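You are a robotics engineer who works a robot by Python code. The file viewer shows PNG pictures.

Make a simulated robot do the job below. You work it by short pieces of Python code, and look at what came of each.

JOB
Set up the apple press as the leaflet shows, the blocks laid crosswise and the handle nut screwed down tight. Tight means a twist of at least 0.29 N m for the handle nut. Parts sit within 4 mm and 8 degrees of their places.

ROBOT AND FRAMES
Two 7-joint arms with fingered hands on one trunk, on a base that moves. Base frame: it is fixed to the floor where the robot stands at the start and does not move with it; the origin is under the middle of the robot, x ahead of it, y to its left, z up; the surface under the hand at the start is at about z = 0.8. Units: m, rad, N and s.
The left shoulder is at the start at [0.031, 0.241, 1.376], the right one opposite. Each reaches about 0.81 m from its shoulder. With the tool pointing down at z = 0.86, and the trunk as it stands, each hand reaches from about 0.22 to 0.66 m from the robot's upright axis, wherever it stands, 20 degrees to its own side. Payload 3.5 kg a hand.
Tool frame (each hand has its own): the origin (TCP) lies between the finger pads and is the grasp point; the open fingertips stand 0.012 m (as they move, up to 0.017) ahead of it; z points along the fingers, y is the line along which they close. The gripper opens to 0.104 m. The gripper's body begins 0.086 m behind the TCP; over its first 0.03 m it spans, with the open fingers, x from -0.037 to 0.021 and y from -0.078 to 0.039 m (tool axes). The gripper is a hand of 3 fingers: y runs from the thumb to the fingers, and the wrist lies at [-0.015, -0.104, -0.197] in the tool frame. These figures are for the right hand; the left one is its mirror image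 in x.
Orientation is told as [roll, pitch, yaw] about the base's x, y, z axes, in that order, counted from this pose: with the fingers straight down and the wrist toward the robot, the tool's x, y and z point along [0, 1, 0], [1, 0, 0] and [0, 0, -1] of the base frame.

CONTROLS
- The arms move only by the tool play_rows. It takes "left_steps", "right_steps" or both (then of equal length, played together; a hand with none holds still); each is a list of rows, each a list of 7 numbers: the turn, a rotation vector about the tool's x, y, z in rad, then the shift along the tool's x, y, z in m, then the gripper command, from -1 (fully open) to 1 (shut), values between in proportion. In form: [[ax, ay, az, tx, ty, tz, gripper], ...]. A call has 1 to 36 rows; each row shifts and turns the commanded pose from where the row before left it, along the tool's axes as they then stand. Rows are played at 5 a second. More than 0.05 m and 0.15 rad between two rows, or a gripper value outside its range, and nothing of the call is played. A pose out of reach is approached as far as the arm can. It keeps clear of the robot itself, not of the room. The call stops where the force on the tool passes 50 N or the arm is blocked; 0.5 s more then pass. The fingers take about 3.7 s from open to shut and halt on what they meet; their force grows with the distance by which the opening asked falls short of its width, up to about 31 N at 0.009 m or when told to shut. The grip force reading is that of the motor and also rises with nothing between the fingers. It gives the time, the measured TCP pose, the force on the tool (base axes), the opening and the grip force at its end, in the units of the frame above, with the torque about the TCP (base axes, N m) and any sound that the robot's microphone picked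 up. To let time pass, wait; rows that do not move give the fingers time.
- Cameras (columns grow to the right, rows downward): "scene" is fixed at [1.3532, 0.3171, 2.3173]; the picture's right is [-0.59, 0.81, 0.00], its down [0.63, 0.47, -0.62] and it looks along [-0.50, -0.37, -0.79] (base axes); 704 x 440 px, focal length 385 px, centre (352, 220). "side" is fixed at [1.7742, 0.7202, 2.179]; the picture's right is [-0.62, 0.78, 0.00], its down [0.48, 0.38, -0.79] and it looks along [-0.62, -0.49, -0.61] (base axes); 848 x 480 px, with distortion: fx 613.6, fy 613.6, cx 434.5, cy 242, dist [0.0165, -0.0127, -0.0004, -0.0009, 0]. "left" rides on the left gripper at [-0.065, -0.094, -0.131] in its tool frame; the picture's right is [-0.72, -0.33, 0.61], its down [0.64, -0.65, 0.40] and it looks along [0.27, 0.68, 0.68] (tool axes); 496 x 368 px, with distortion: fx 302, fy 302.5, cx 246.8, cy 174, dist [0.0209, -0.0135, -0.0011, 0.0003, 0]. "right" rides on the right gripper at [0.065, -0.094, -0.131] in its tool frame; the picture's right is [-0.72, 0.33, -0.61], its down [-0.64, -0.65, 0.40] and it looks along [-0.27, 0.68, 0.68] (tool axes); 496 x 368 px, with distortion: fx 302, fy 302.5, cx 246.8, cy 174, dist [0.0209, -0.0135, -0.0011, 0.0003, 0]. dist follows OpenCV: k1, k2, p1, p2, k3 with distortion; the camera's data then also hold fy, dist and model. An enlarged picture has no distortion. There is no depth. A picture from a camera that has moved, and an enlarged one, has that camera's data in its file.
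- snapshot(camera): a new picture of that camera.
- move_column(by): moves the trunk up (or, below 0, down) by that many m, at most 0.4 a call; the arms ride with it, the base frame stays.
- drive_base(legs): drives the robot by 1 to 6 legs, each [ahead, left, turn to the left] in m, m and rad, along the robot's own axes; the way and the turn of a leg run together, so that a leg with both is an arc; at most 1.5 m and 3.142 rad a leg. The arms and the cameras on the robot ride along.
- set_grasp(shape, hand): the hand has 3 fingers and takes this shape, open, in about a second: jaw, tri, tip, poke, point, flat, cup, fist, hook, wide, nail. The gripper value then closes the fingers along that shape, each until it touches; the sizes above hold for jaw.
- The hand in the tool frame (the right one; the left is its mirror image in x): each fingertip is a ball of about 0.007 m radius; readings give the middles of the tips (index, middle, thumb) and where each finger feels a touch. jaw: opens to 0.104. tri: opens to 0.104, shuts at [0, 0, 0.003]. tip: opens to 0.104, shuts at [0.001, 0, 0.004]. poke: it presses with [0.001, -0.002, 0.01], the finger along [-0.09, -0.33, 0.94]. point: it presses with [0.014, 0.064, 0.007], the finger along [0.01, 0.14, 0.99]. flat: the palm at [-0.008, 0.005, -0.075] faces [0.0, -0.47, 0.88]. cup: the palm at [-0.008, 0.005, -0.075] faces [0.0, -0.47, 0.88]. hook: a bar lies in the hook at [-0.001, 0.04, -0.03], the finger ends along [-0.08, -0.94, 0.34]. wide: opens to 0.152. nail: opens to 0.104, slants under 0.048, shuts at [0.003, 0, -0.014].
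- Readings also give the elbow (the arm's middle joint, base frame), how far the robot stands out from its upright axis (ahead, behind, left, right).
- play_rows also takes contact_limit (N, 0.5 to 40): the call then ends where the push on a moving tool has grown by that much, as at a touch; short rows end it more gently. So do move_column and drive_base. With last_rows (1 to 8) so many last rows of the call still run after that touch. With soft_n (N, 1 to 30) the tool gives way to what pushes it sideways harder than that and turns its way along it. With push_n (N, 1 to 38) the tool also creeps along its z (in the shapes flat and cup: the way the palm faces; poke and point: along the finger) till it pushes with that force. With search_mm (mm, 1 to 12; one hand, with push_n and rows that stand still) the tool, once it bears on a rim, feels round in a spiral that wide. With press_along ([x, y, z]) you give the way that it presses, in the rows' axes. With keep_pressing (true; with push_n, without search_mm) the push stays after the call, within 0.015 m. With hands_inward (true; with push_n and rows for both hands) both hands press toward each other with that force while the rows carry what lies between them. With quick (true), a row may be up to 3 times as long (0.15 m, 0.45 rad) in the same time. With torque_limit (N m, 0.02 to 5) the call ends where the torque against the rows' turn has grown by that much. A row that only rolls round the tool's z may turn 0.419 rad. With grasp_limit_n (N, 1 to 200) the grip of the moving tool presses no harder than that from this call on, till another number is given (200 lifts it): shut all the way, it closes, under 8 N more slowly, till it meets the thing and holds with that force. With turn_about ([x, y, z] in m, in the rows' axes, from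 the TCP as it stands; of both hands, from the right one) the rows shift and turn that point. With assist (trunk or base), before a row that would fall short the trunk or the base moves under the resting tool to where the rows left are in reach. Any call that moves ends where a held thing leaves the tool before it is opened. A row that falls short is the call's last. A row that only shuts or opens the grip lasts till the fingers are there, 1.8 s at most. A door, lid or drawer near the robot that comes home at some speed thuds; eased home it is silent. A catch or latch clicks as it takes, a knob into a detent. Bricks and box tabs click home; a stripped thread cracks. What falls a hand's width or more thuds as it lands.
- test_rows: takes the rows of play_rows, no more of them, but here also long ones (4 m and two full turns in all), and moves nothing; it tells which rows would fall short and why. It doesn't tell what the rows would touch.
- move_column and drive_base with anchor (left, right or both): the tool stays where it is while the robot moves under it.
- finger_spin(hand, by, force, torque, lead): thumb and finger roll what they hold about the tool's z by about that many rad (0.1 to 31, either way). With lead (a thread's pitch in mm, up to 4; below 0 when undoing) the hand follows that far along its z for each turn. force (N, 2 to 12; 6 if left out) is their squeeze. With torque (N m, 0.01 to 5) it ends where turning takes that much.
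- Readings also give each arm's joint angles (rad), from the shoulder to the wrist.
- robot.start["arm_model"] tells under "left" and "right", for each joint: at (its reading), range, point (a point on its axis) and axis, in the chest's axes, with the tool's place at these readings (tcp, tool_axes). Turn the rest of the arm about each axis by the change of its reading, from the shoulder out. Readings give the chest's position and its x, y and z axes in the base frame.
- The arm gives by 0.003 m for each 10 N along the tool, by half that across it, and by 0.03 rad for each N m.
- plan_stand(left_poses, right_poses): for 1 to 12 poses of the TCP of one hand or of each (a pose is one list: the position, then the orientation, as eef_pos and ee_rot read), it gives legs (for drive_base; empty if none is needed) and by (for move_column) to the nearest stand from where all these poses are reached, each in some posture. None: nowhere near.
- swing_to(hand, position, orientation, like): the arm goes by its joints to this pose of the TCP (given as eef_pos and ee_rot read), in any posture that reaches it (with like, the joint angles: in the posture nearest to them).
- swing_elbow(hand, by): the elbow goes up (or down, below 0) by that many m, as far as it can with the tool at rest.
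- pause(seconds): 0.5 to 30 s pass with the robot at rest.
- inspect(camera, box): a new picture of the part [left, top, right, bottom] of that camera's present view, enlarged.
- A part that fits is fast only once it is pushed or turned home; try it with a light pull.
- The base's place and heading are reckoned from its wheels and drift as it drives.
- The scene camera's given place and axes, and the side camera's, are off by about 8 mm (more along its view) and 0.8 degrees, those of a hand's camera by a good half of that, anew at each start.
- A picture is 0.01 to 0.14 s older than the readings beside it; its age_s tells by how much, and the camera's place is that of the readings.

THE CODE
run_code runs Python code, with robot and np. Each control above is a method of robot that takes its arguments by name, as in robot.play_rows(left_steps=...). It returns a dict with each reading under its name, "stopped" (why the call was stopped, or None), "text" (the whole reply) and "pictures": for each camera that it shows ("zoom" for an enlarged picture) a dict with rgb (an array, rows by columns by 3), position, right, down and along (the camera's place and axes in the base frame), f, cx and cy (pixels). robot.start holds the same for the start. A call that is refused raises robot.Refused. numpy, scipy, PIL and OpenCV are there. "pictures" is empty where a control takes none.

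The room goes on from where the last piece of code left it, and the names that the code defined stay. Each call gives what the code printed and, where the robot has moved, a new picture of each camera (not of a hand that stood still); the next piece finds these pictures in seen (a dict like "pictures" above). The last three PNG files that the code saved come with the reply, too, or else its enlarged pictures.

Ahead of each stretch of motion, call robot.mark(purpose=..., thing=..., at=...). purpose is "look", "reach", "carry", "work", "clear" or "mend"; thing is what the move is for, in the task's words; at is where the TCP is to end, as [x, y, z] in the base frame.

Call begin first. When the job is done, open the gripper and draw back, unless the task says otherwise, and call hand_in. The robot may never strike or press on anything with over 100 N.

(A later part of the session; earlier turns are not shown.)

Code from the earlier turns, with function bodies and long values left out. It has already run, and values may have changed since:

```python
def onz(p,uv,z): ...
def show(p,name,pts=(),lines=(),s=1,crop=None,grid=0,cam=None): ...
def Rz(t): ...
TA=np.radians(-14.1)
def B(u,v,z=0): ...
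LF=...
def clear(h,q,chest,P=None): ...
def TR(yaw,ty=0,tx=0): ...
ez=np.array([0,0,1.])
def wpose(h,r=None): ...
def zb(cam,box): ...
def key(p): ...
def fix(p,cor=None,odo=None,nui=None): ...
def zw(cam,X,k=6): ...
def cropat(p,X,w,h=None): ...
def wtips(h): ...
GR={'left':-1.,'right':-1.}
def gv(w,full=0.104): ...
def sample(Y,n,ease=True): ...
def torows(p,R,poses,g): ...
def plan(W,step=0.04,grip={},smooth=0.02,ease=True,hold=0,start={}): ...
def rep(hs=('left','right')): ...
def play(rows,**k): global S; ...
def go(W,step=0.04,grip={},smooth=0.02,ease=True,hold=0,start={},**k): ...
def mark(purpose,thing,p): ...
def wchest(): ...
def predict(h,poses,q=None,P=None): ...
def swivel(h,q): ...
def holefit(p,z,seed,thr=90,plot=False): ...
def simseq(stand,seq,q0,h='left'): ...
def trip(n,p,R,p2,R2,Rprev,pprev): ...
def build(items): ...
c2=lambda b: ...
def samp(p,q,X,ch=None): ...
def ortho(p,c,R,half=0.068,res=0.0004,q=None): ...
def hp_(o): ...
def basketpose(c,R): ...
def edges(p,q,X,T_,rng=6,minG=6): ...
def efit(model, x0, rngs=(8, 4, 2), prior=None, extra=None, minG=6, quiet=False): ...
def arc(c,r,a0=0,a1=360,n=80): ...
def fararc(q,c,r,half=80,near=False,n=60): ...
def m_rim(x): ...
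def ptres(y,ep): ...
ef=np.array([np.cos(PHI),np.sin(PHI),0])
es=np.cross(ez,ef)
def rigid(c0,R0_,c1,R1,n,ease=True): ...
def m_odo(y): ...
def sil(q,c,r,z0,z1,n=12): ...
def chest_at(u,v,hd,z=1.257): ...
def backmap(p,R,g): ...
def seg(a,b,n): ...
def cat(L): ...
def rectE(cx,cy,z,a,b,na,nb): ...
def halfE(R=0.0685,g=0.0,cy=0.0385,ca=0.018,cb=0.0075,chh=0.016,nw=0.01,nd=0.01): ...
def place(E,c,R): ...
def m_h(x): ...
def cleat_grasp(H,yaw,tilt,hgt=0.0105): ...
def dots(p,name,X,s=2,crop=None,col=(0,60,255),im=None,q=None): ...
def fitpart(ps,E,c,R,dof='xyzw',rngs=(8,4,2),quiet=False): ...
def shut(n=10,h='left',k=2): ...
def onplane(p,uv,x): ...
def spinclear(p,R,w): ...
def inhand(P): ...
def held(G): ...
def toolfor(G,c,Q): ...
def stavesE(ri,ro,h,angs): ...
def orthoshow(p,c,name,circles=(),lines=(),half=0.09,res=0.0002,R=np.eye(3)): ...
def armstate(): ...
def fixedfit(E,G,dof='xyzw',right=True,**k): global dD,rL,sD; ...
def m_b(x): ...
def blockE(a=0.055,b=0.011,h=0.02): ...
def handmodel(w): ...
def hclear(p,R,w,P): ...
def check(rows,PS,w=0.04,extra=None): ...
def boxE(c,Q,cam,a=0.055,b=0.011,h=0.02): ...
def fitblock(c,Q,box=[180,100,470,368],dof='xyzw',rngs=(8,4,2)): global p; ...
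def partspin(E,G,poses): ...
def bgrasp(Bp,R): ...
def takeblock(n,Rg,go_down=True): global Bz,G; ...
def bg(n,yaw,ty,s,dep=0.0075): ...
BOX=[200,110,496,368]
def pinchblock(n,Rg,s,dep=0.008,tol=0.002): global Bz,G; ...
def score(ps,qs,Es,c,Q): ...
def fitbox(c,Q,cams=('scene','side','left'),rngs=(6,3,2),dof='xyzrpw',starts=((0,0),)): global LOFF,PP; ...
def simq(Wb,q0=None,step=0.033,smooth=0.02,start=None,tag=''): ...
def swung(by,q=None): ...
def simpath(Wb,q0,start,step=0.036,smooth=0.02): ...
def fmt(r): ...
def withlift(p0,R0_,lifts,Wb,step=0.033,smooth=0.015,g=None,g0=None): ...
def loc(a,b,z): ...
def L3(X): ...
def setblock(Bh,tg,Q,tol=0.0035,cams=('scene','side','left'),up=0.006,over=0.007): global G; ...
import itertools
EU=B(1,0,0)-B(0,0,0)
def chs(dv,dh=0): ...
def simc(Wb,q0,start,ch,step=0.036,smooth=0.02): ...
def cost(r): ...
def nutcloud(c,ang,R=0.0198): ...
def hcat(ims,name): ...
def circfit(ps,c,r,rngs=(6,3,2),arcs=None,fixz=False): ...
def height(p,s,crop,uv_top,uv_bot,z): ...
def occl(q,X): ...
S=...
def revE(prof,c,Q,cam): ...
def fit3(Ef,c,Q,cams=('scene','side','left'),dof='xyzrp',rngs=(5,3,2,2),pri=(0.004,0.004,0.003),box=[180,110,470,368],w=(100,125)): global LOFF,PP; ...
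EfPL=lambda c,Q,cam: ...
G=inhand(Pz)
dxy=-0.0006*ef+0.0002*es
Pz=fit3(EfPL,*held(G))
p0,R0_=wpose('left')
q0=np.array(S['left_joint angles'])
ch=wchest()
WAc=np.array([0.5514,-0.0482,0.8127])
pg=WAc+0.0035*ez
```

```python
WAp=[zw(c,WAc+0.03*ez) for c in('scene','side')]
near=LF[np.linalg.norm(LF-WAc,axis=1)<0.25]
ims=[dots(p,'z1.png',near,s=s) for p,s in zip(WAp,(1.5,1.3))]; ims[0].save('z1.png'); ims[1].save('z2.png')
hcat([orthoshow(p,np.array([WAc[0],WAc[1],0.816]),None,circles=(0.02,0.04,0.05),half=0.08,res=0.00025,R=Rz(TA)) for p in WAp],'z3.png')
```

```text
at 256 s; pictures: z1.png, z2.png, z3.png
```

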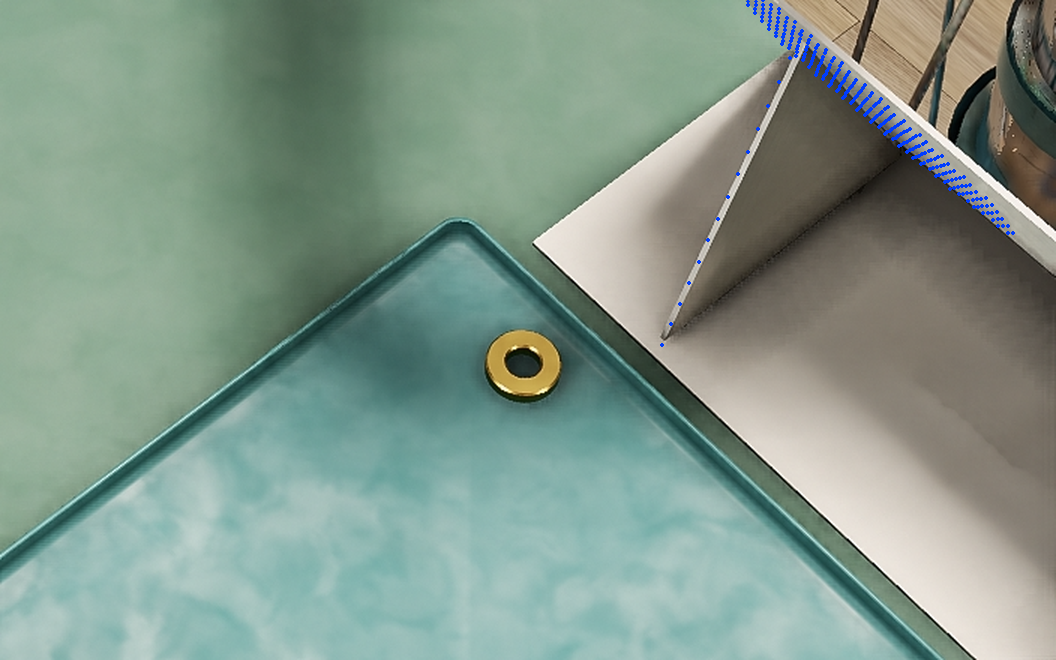

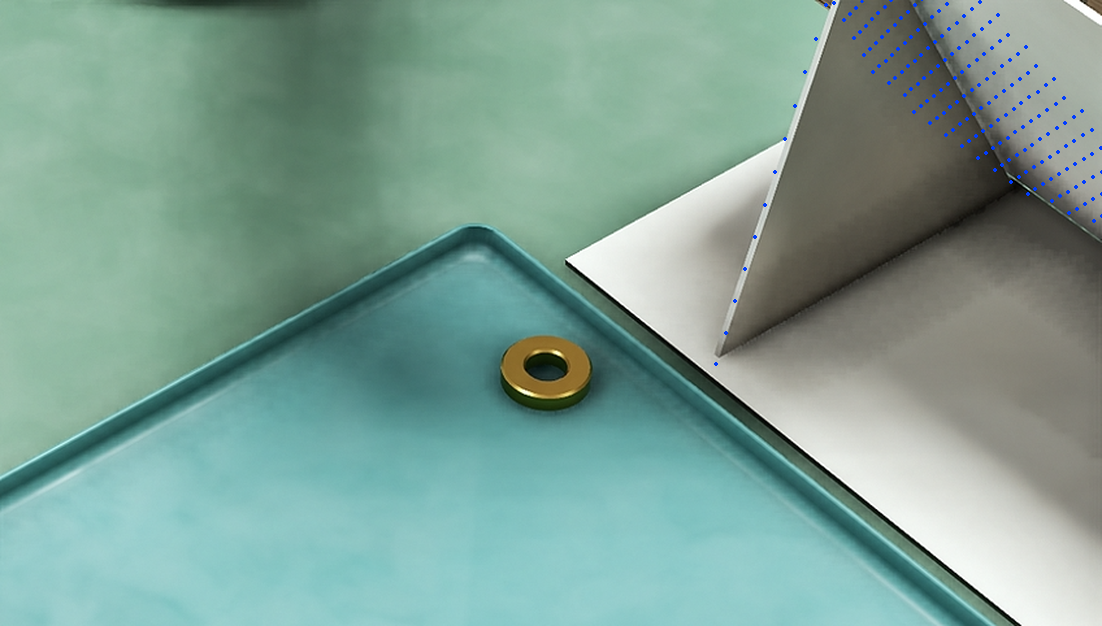

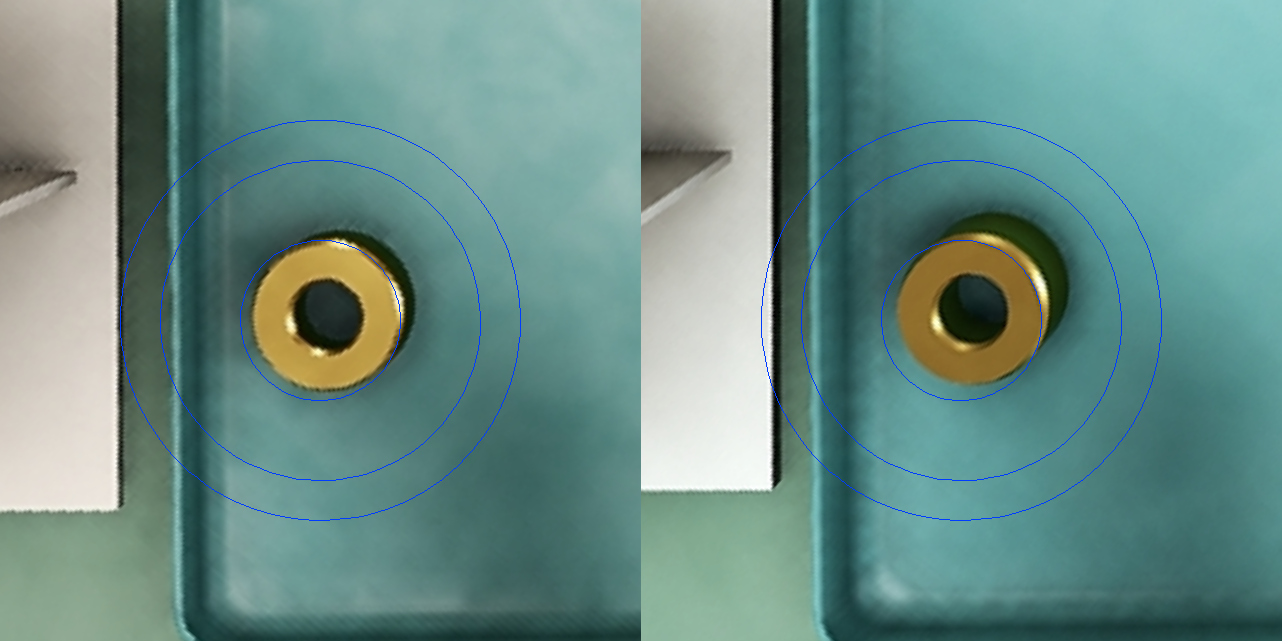

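```python
Rg=TR(-128); res=[]
for ym,u,v,z in itertools.product((-100,-115,-128),(0.58,0.63),(-0.1,-0.05),(1.0,1.05)):
    Wb=[(p0+0.062*ez,R0_),(p0+0.066*ez+0.04*ef+0.03*es,TR(-72)),(B(u,v,z),TR(ym)),(pg+0.09*ez+0.02*EU,Rg),(pg,Rg)]
    r=simc(Wb,q0,(p0,R0_),ch)
    if r: res.append(((ym,u,v,z),r))
res.sort(key=lambda a:a[1]['dq']+0.1*a[1]['L']-5*a[1]['cl'])
for k,r in res[:3]: print(k,fmt(r))
ym,u,v,z=res[0][0]
mark('clear','pressure plate',p0+0.06*ez)
play({'left':[[0,0,0,0,0,0.002,1],[0,0,0,0,0,0,gv(0.05)],[0,0,0,0,0,0,gv(0.05)]]}); print(S['left_fingertips'])
p0,R0_=wpose('left')
Wb=[(p0+0.068*ez+0.008*ef+0.006*es,R0_),(p0+0.07*ez+0.045*ef+0.035*es,TR(-72)),(B(u,v,z),TR(ym)),(pg+0.09*ez+0.02*EU,Rg),(pg+0.03*ez,Rg)]
rows,PS=withlift(p0,R0_,[0.008,0.024,0.046],Wb,step=0.03,smooth=0.012)
if check(rows,PS,0.05) or True:
    pass
print(L3([a for a,b in PS['left'][:7]]))
Pz=fit3(EfPL,*Pz)
```

```text
(-100, 0.63, -0.1, 1.0) q=[ 1.2  1.5 -2.1  1.9  2.3 -0.3 -1.5] sw=0 cl=0.040 lim=0.50 dq=0.23 L=0.66 JL=9.0
(-100, 0.63, -0.05, 1.0) q=[ 1.3  1.5 -2.1  1.9  2.3 -0.3 -1.5] sw=0 cl=0.040 lim=0.45 dq=0.24 L=0.66 JL=9.0
(-100, 0.63, -0.05, 1.05) q=[ 1.3  1.5 -2.1  1.9  2.3 -0.3 -1.5] sw=0 cl=0.040 lim=0.44 dq=0.24 L=0.68 JL=9.1
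t 258.2 stopped None
left [ 0.3557 -0.3782  1.0177] [  0.2  -0.1 -62. ] F [0.4, -0.1, 0.5] T [0.02, 0.0, 0.02] w 0.0489 gf 0.1 q [1.613, 0.424, -1.674, 1.761, 0.859, -1.429, 1.564]
   left_mean force: [-0.16, -0.1, -0.06]
   right_mean force: [0.16, -0.04, 0.27]
   left joints allow a turn about the tool's z of: [2.443, -1.745]
[[-0.0095, 0.0314, 0.0037], [0.0089, 0.0325, 0.0046], [0.0007, -0.033, 0.0029]]
24 rows q [ 1.27  1.58 -2.02  1.95  2.12 -0.36 -1.3 ] sw 119.6 err 0.0 clear [0.133 0.098 0.066 0.065 0.042] lim [1.24 0.83 0.54 0.5  0.75 0.51 1.44] dq 0.22 spin -0.0056 every row is in reach
[[-0.0017 -0.0019  1.0257]
 [-0.0017 -0.0019  1.0417]
 [-0.0017 -0.0019  1.0637]
 [ 0.0069  0.0046  1.0806]
 [ 0.0241  0.018   1.0866]
 [ 0.0429  0.0337  1.0857]
 [ 0.0613  0.0534  1.0762]]
ef,es,z [0.001  0.0003 1.0231] axis tilt(ef,es) deg [-0.4 -0.4] yaw -77.0 left offset [ 0.0003  0.0006 -0.0001] inl [73, 66, 48] / 104
at 258 s; pictures: scene, left, side, z1.png
```

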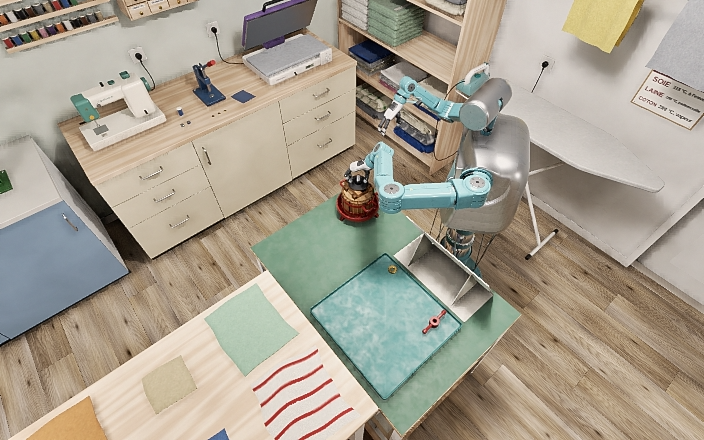

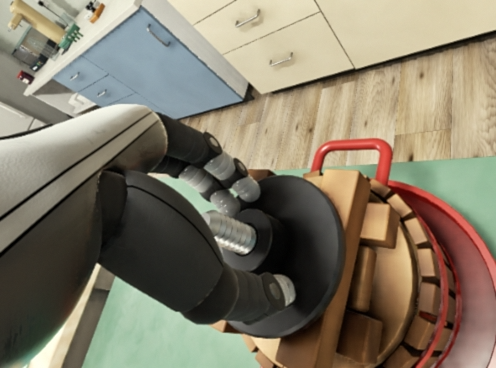

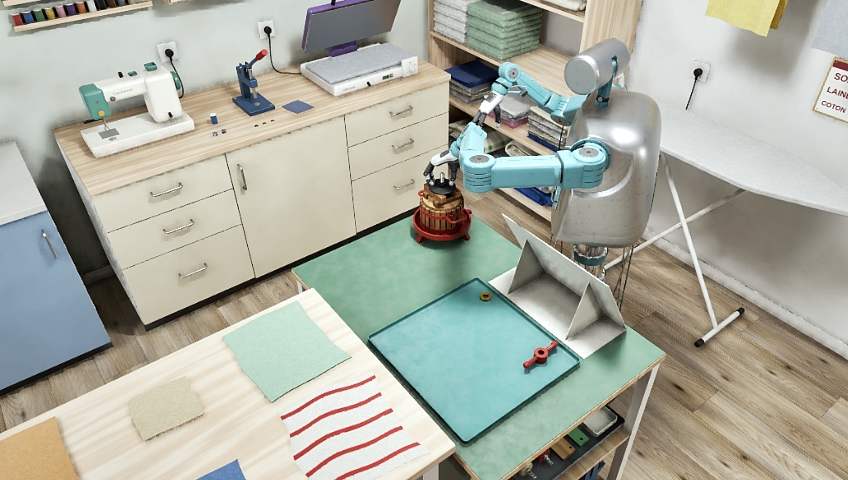

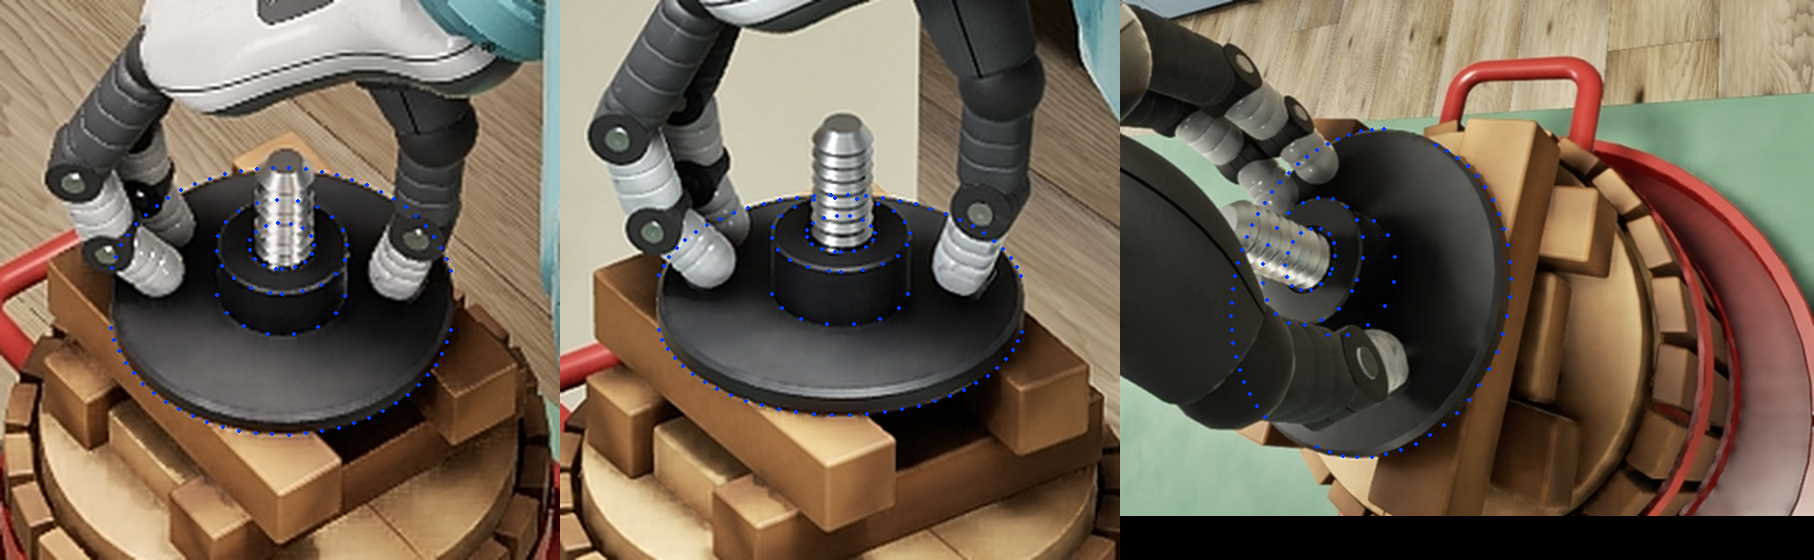

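```python
handmodel_tip=handmodel
def handmodel(w):
    H=handmodel_tip(w); a=w/2+0.007; f=(a-0.005)/0.054; out=[]
    for x0,x1 in((-0.008,-0.0095),(0.016,0.009)):
        I=[(x0,0.03,-0.072),((x0+x1)/2,0.028+0.028*f,-0.032),(x1,0.016+0.043*f,-0.009),(x1,a,0.004)]
        out+=[(I[0],I[1],.010),(I[1],I[2],.009),(I[2],I[3],.0075)]
    return out+H[6:]
if check(rows,PS,0.05):
    mark('reach','washer',pg); play(rows); armstate()
    PRWA=[(0.009,-0.0005,'near',12),(0.009,-0.008,'far',12),(0.0192,-0.0008,'far',24),(0.0192,-0.0075,'near',24)]
    EfWA=lambda c,Q,cam:revE(PRWA,c,Q,cam)
    p=zb('left',BOX); E=EfWA(WAc,np.eye(3),fix(p)['position']); Wz=fitpart([p],E,WAc,np.eye(3),'xy',rngs=(10,5,3,2)); dots(p,'z1.png',place(E,*Wz)[0],s=2)
    fitpart([p],E,*Wz,'xyz',rngs=(4,3,2))
    print((wtips('left')-Wz[0])@Rg)
```

```text
24 rows q [ 1.27  1.58 -2.02  1.95  2.12 -0.36 -1.3 ] sw 119.6 err 0.0 clear [0.133 0.098 0.066 0.065 0.042] lim [1.24 0.83 0.54 0.5  0.75 0.51 1.44] dq 0.22 spin 0.015 every row is in reach
t 263.4 stopped None
left [ 0.5514 -0.0487  0.8458] [  -0.1    0.1 -128. ] F [-0.3, -0.1, -0.1] T [0.0, 0.0, 0.04] w 0.0489 gf 0.0 q [1.255, 1.611, -1.977, 1.979, 2.073, -0.384, -1.253]
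   left joints allow a turn about the tool's z of: [3.491, -0.175]
swivel 118.2 clear [0.127 0.099 0.067 0.076 0.043] chest [0.099, 0.076, 1.2573]
xy c [ 0.5504 -0.0481  0.8127] rpy [0. 0. 0.] inl 57 / 72 med 0.5
xyz c [ 0.5503 -0.0498  0.8101] rpy [0. 0. 0.] inl 63 / 72 med 0.25
[[-0.0084  0.0312 -0.0294]
 [ 0.01    0.0323 -0.0284]
 [ 0.0018 -0.0332 -0.0303]]
at 263 s; pictures: scene, left, side, z1.png
```

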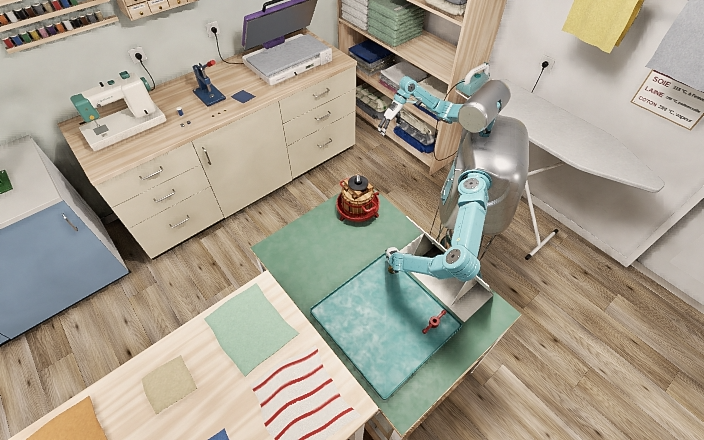

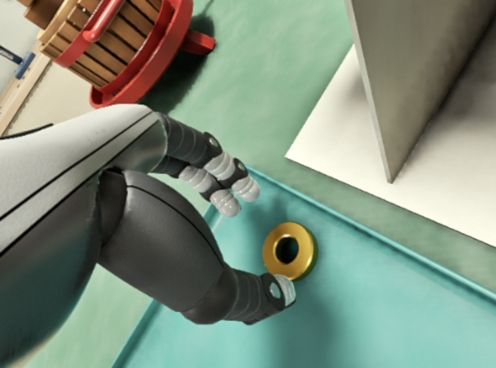

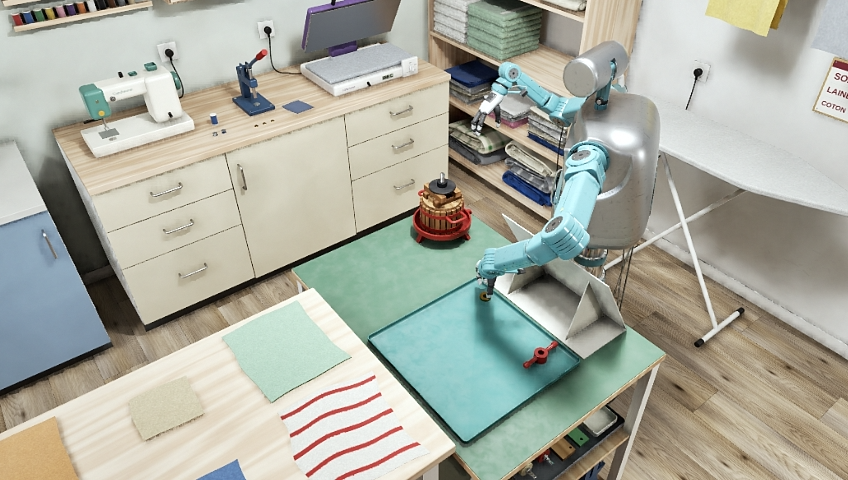

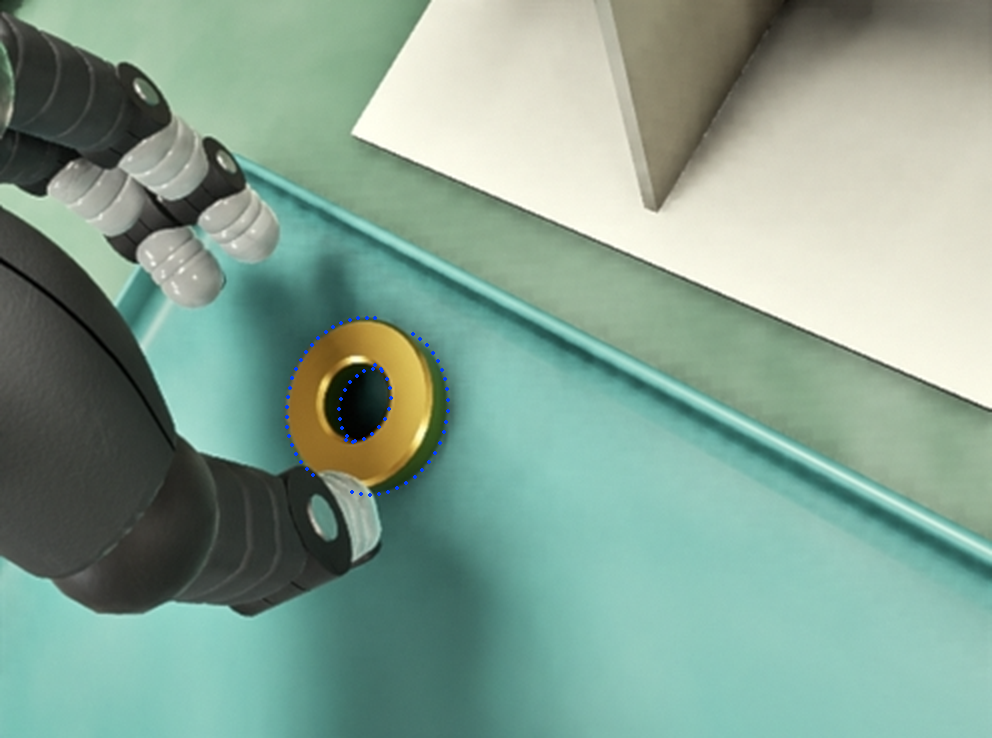

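```python
PRWA=[(0.009,-0.0005,'near',12),(0.009,-0.008,'far',12),(0.019,-0.0008,'far',24),(0.019,-0.0075,'near',24)]
pc=np.array([0.5504,-0.0488,0])
go({'left':[(pc+0.8225*ez,Rg)]},step=0.011,grip={'left':gv(0.046)})
p=zb('left',BOX); E=EfWA(WAc,np.eye(3),fix(p)['position']); Wz=fitpart([p],E,*Wz,'xyz',rngs=(10,5,3,2)); t_=(wtips('left')-Wz[0])@Rg; print(t_)
if np.linalg.norm(t_[:,:2],axis=1).min()>0.027:
    go({'left':[(np.r_[Wz[0][:2],0.8125],Rg)]},step=0.0017,smooth=0,ease=False,contact_limit=2)
    p=zb('left',BOX); Wz=fitpart([p],E,*Wz,'xyz',rngs=(6,3,2)); t_=(wtips('left')-Wz[0])@Rg; print(t_)
dots(p,'z1.png',place(E,*Wz)[0],s=2)
```

```text
t 264.8 stopped None
left [ 0.5505 -0.0475  0.8257] [  -0.1    0.1 -128. ] F [0.1, -0.8, 0.3] T [0.04, 0.02, 0.0] w 0.046 gf 0.1 q [1.216, 1.552, -2.007, 1.925, 2.176, -0.323, -1.367]
   left joints allow a turn about the tool's z of: [3.491, -0.175]
xyz c [ 0.5503 -0.0607  0.7983] rpy [0. 0. 0.] inl 39 / 72 med 0.5
[[-0.0171  0.0201 -0.0233]
 [ 0.001   0.0197 -0.0236]
 [-0.0081 -0.0415 -0.0246]]
at 265 s; pictures: scene, left, side, z1.png
```

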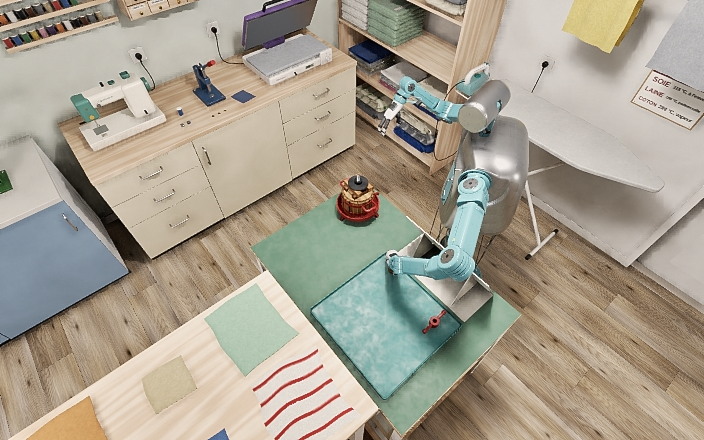

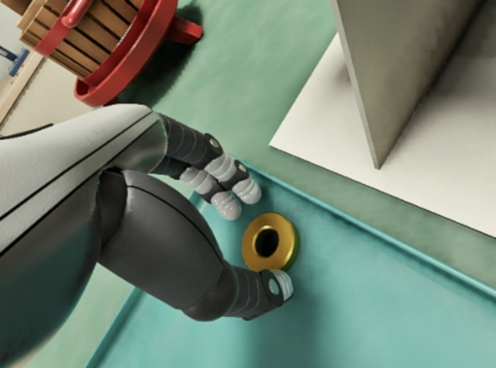

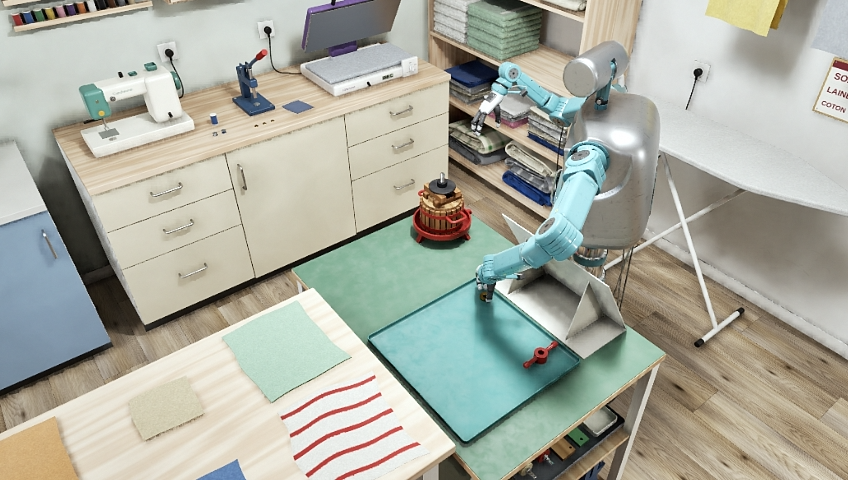

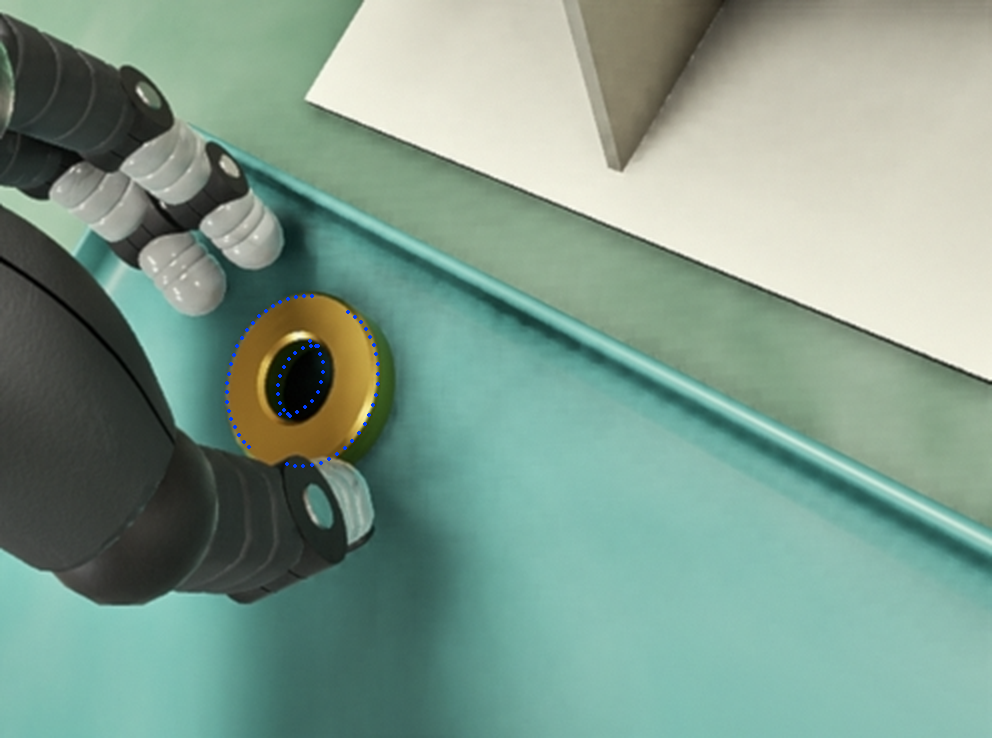

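```python
EWA=cat([arc([0,0,-0.0005],0.0091,n=20),arc([0,0,-0.0005],0.0187,n=50)])
Wz=fitpart([p],EWA,np.array([0.5504,-0.0485,0.812]),np.eye(3),'xy',rngs=(6,3,2)); fitpart([p],EWA,*Wz,'xyz',rngs=(3,2)); t_=(wtips('left')-Wz[0])@Rg; print(t_)
if np.linalg.norm(t_[:,:2],axis=1).min()>0.027:
    go({'left':[(np.r_[Wz[0][:2],0.821],Rg),(np.r_[Wz[0][:2],0.812],Rg)]},step=0.002,smooth=0,ease=False,contact_limit=2)
    p=zb('left',BOX); Wz=fitpart([p],EWA,*Wz,'xy',rngs=(6,3,2)); fitpart([p],EWA,*Wz,'xyz',rngs=(3,2)); t_=(wtips('left')-Wz[0])@Rg; print(t_)
dots(p,'z1.png',place(EWA,*Wz)[0],s=2)
a=zw('side',WAc); show(a,'z2.png',s=4,crop=cropat(a,WAc,110,90))
```

```text
xy c [ 0.5513 -0.0474  0.812 ] rpy [0. 0. 0.] inl 51 / 70 med 0.75
xyz c [ 0.5513 -0.0462  0.8134] rpy [0. 0. 0.] inl 49 / 70 med 0.5
[[-0.0098  0.0312 -0.0096]
 [ 0.0083  0.0308 -0.0099]
 [-0.0007 -0.0304 -0.0109]]
t 266.5 stopped stopped in row 6 (left hand): the force on the tool changed by as much as was asked; the commanded pose now lies on the row's line, as far along as the tool got
left [ 0.5514 -0.0473  0.8166] [  -0.1    0.1 -128. ] F [-1.4, 0.5, 0.6] T [-0.01, 0.03, 0.04] w 0.046 gf 0.0 q [1.196, 1.529, -2.007, 1.897, 2.241, -0.305, -1.433]
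   left_touch: [[-0.013, 0.0309, 0.0121], -, -]
   left joints allow a turn about the tool's z of: [3.491, -0.175]
   stopped in row 6 (left hand): the force on the tool changed by as much as was asked; the commanded pose now lies on the row's line, as far along as the tool got
xy c [ 0.5508 -0.0467  0.812 ] rpy [0. 0. 0.] inl 57 / 70 med 0.5
xyz c [ 0.5507 -0.0456  0.8135] rpy [0. 0. 0.] inl 57 / 70 med 0.25
[[-0.0083  0.0307 -0.0005]
 [ 0.0098  0.0304 -0.0008]
 [ 0.0007 -0.0309 -0.0018]]
at 266 s; pictures: scene, left, side, z1.png, z2.png
```

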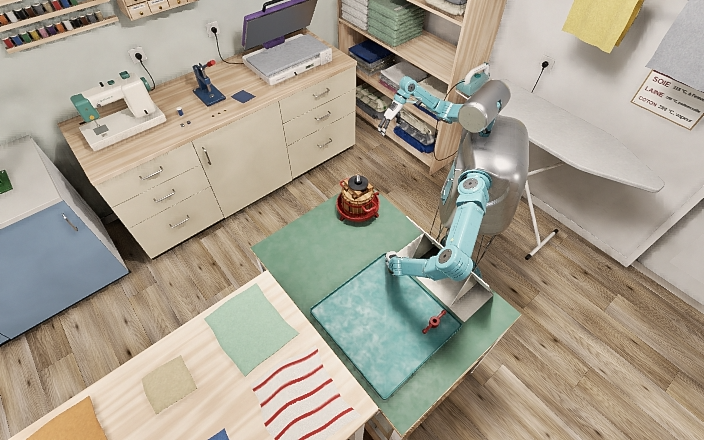

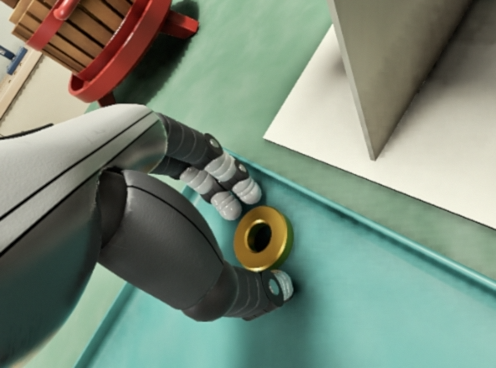

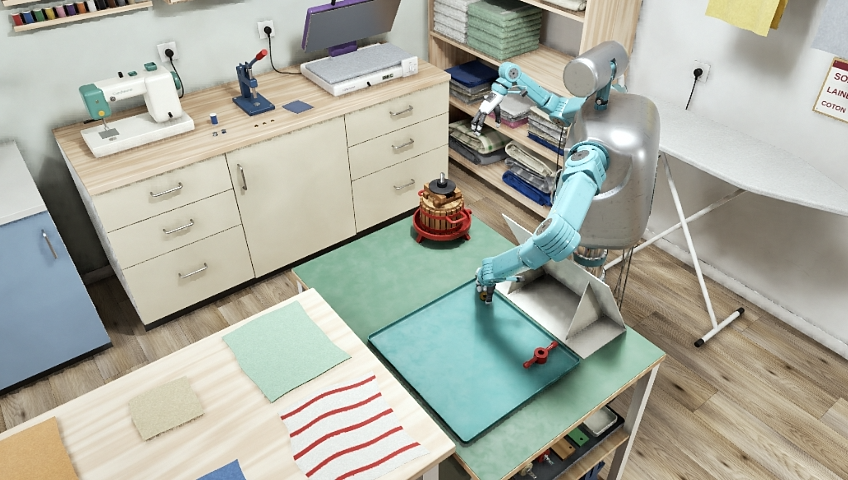

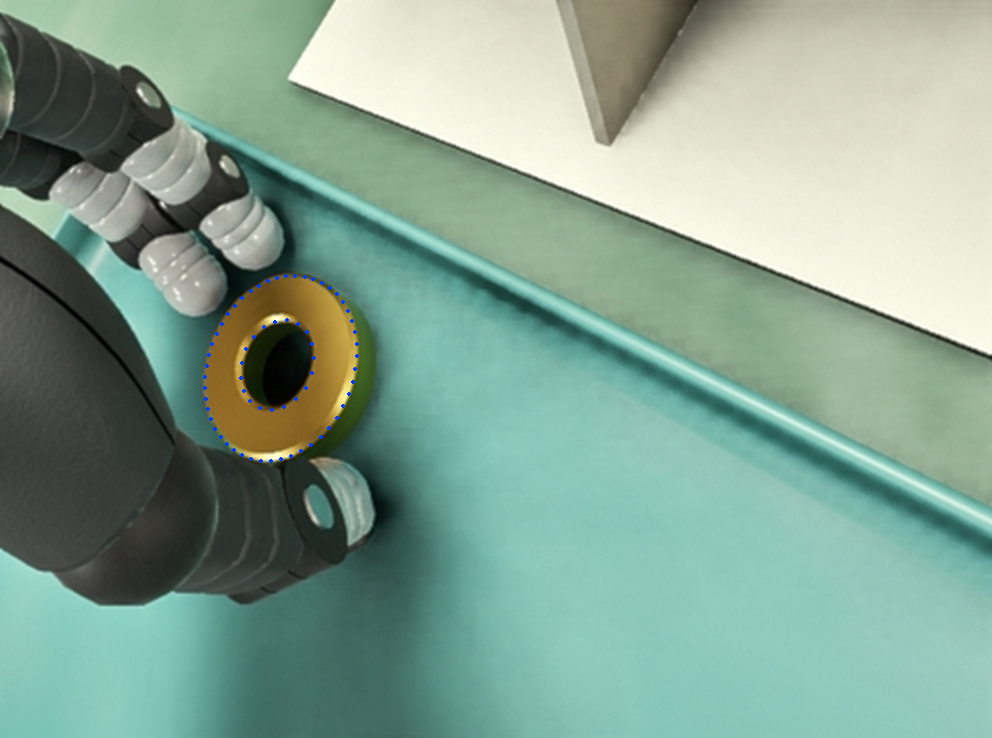

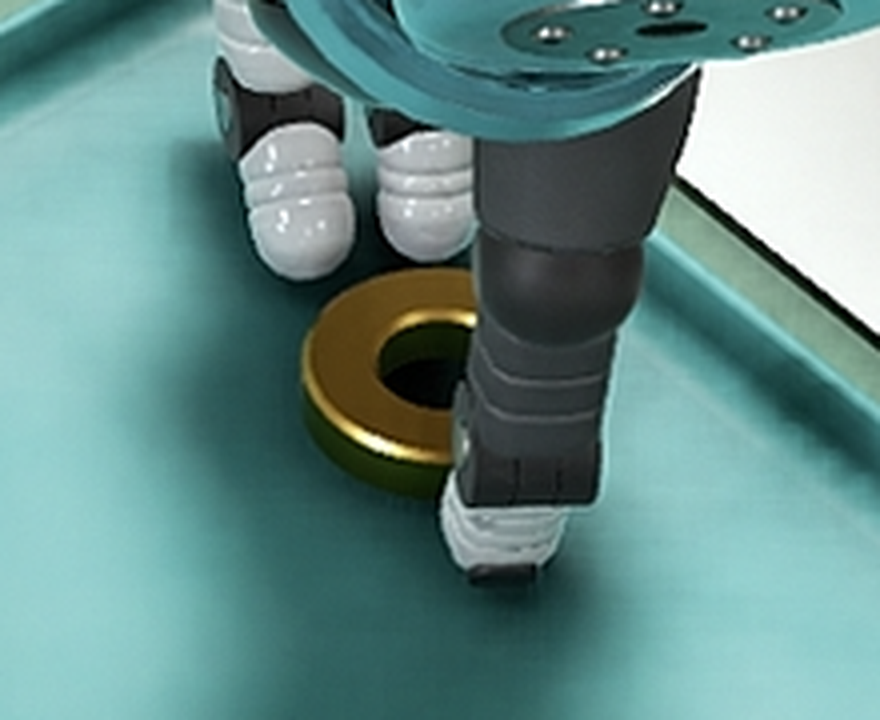

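```python
g=GR['left']
play({'left':[[-0.02,0,0,0,0,0,g],[0,0,0,0,0,0,g],[0,0,0,0,0,0,g],[0,0,0,0,0,0,1],[0,0,0,0,0,0,1]]},push_n=2.5,grasp_limit_n=6); print(S['left_fingertips'])
p=zb('left',BOX); Wz=fitpart([p],EWA,Wz[0]*[1,1,0]+0.8125*ez,np.eye(3),'xy',rngs=(6,3,2)); print((wtips('left')-Wz[0])@Rg); G=inhand(Wz); dots(p,'z1.png',place(EWA,*Wz)[0],s=1.6)
if S['left_grip_width']>0.024 and S['left_gripper_force']>4:
    mark('carry','washer',loc(0,0,1.035))
    p0,R0_=wpose('left'); play({'left':torows(p0,R0_,[(p0+z*ez,R0_) for z in(0.002,0.005,0.009,0.012)],[1]*4)}); print(S['left_fingertips'])
    p=zb('left',BOX); dots(p,'z2.png',place(EWA,*held(G))[0],s=1.6)
    a=zw('side',WAc); show(a,'z3.png',s=4,crop=cropat(a,WAc,110,90))
```

```text
t 268.9 stopped None
left [ 0.5527 -0.0478  0.8163] [   0.2   -0.9 -128. ] F [0.7, 1.5, 3.6] T [0.09, -0.05, -0.02] w 0.0295 gf 6.1 q [1.178, 1.534, -1.998, 1.89, 2.332, -0.304, -1.531]
   left_mean force: [0.34, 0.16, 3.16]
   left_touch: [[-0.0081, 0.0157, 0.0047], [0.0061, 0.0151, 0.0051], [-0.0018, -0.0237, 0.007]]
   right_mean force: [-0.08, 0.16, 0.09]
   left joints allow a turn about the tool's z of: [3.491, -0.175]
[[-0.0088, 0.0214, 0.004], [0.009, 0.0196, 0.0046], [0.0001, -0.026, 0.0032]]
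xy c [ 0.5523 -0.0456  0.8125] rpy [0. 0. 0.] inl 41 / 70 med 0.75
[[-0.0071  0.0229 -0.0001]
 [ 0.0107  0.0211  0.0005]
 [ 0.0018 -0.0245 -0.0002]]
t 270.3 stopped stopped in row 4 (left hand): the held thing left the tool; the commanded pose is now the measured one
left [ 0.5511 -0.0488  0.8271] [   0.2   -1.  -128. ] F [-0.2, 1.0, -0.3] T [0.01, -0.02, 0.02] w 0.0173 gf 0.1 q [1.194, 1.564, -1.984, 1.922, 2.262, -0.325, -1.459]
   left joints allow a turn about the tool's z of: [3.491, -0.175]
   stopped in row 4 (left hand): the held thing left the tool; the commanded pose is now the measured one
[[-0.0084, 0.0108, 0.0032], [0.0091, 0.0141, 0.0033], [0.0001, -0.0148, 0.0027]]
at 271 s; pictures: scene, left, side, z1.png, z2.png, z3.png
```

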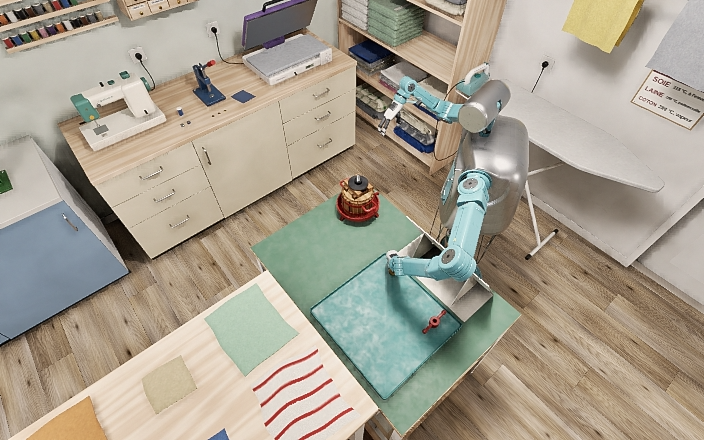

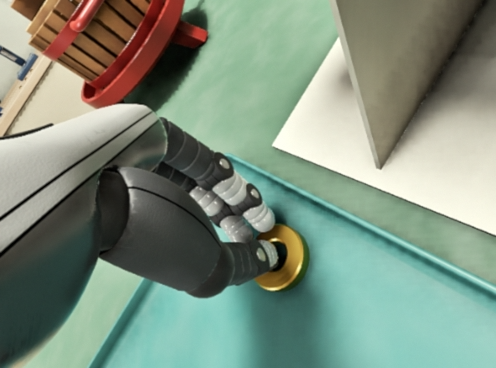

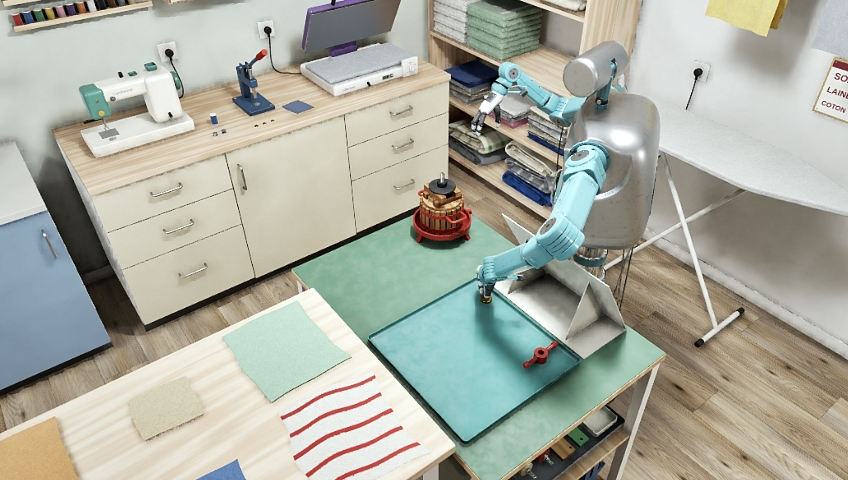

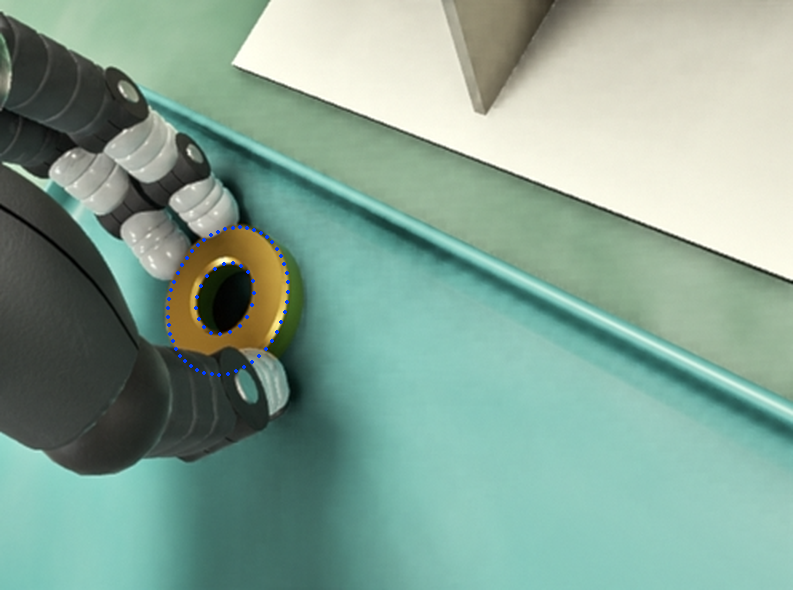

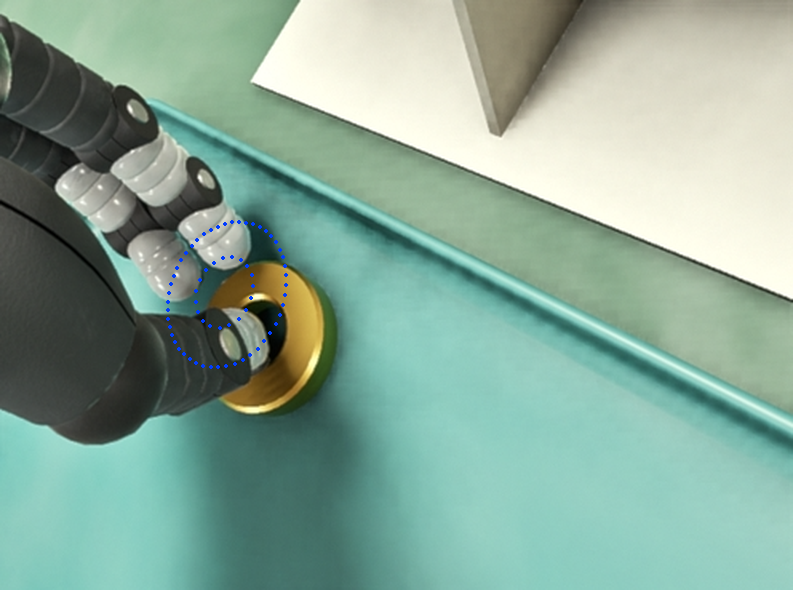

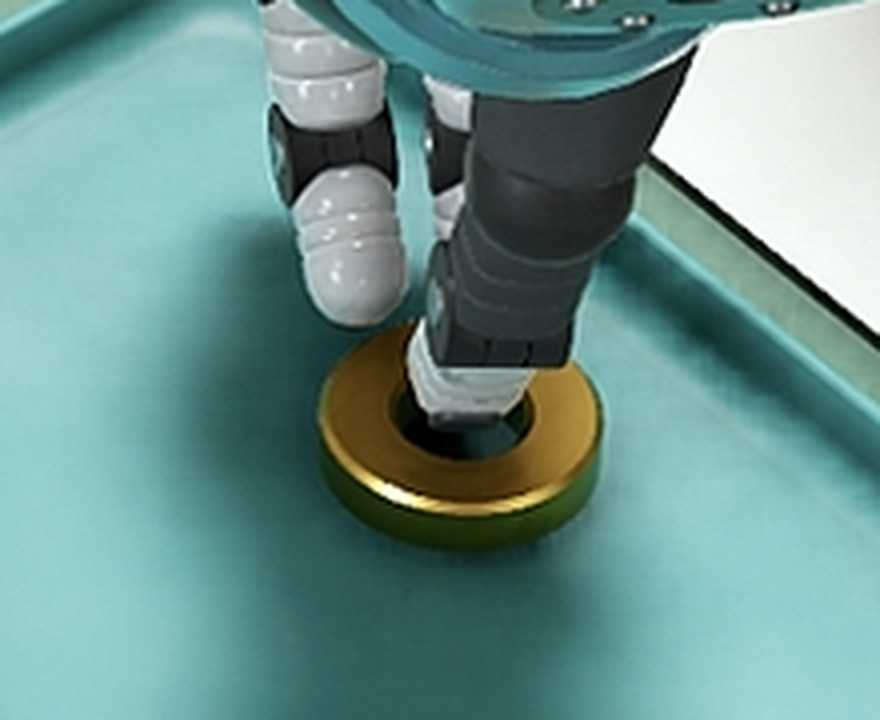

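```python
q=fix(p); Wz=fitpart([p],EWA,onz(q,np.array([266,336])/1.6,0.8125),np.eye(3),'xy',rngs=(8,4,2)); Wc=Wz[0].copy()
mark('mend','washer',Wc+0.03*ez)
go({'left':[(Wc+0.028*ez,Rg)]},step=0.012,grip={'left':gv(0.05)})
S=robot.set_grasp(shape='nail',hand='left'); GR['left']=-1; rep(['left']); print(S['left_fingertips'])
go({'left':[(Wc+0.018*ez,Rg)]},step=0.003,grip={'left':gv(0.047)},hold=1); print(S['left_fingertips'])
p=zb('left',BOX); Wz=fitpart([p],EWA,*Wz,'xy',rngs=(8,4,2)); print((wtips('left')-Wz[0])@Rg); dots(p,'z1.png',place(EWA,*Wz)[0],s=1.6)
a=zw('side',WAc); show(a,'z2.png',s=3,crop=cropat(a,WAc+0.02*ez,140,130))
```

```text
xy c [ 0.5574 -0.04    0.8125] rpy [0. 0. 0.] inl 43 / 70 med 0.5
t 271.9 stopped None
left [ 0.5584 -0.0388  0.8411] [  -0.2   -0.2 -127.8] F [0.2, 0.5, -0.6] T [0.01, -0.01, -0.02] w 0.0489 gf 0.0 q [1.204, 1.616, -1.957, 1.95, 2.187, -0.379, -1.388]
   left joints allow a turn about the tool's z of: [3.316, -0.175]
t 272.8 stopped None
left [ 0.5585 -0.0389  0.8409] [  -0.2   -0.1 -127.8] F [-0.8, 0.2, 0.2] T [0.02, 0.0, -0.04] w 0.0947 gf 0.0 q [1.204, 1.616, -1.957, 1.948, 2.189, -0.379, -1.388]
[[-0.0005, 0.0546, 0.0034], [0.0087, -0.0039, -0.0417], [-0.0001, -0.058, 0.0023]]
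t 274.9 stopped None
left [ 0.5571 -0.0403  0.8305] [  -0.3   -0.1 -127.8] F [-0.1, -0.8, 0.5] T [-0.01, 0.0, -0.01] w 0.0462 gf 0.1 q [1.19, 1.59, -1.972, 1.927, 2.231, -0.353, -1.435]
   left joints allow a turn about the tool's z of: [3.491, -0.175]
[[-0.0004, 0.0293, -0.0127], [0.009, -0.0042, -0.0482], [-0.0011, -0.0301, -0.0134]]
xy c [ 0.556  -0.0397  0.8125] rpy [0. 0. 0.] inl 52 / 70 med 0.75
[[ 0.0009  0.029  -0.0308]
 [ 0.0104 -0.0046 -0.0661]
 [ 0.0001 -0.0304 -0.0313]]
at 275 s; pictures: scene, left, side, z1.png, z2.png
```

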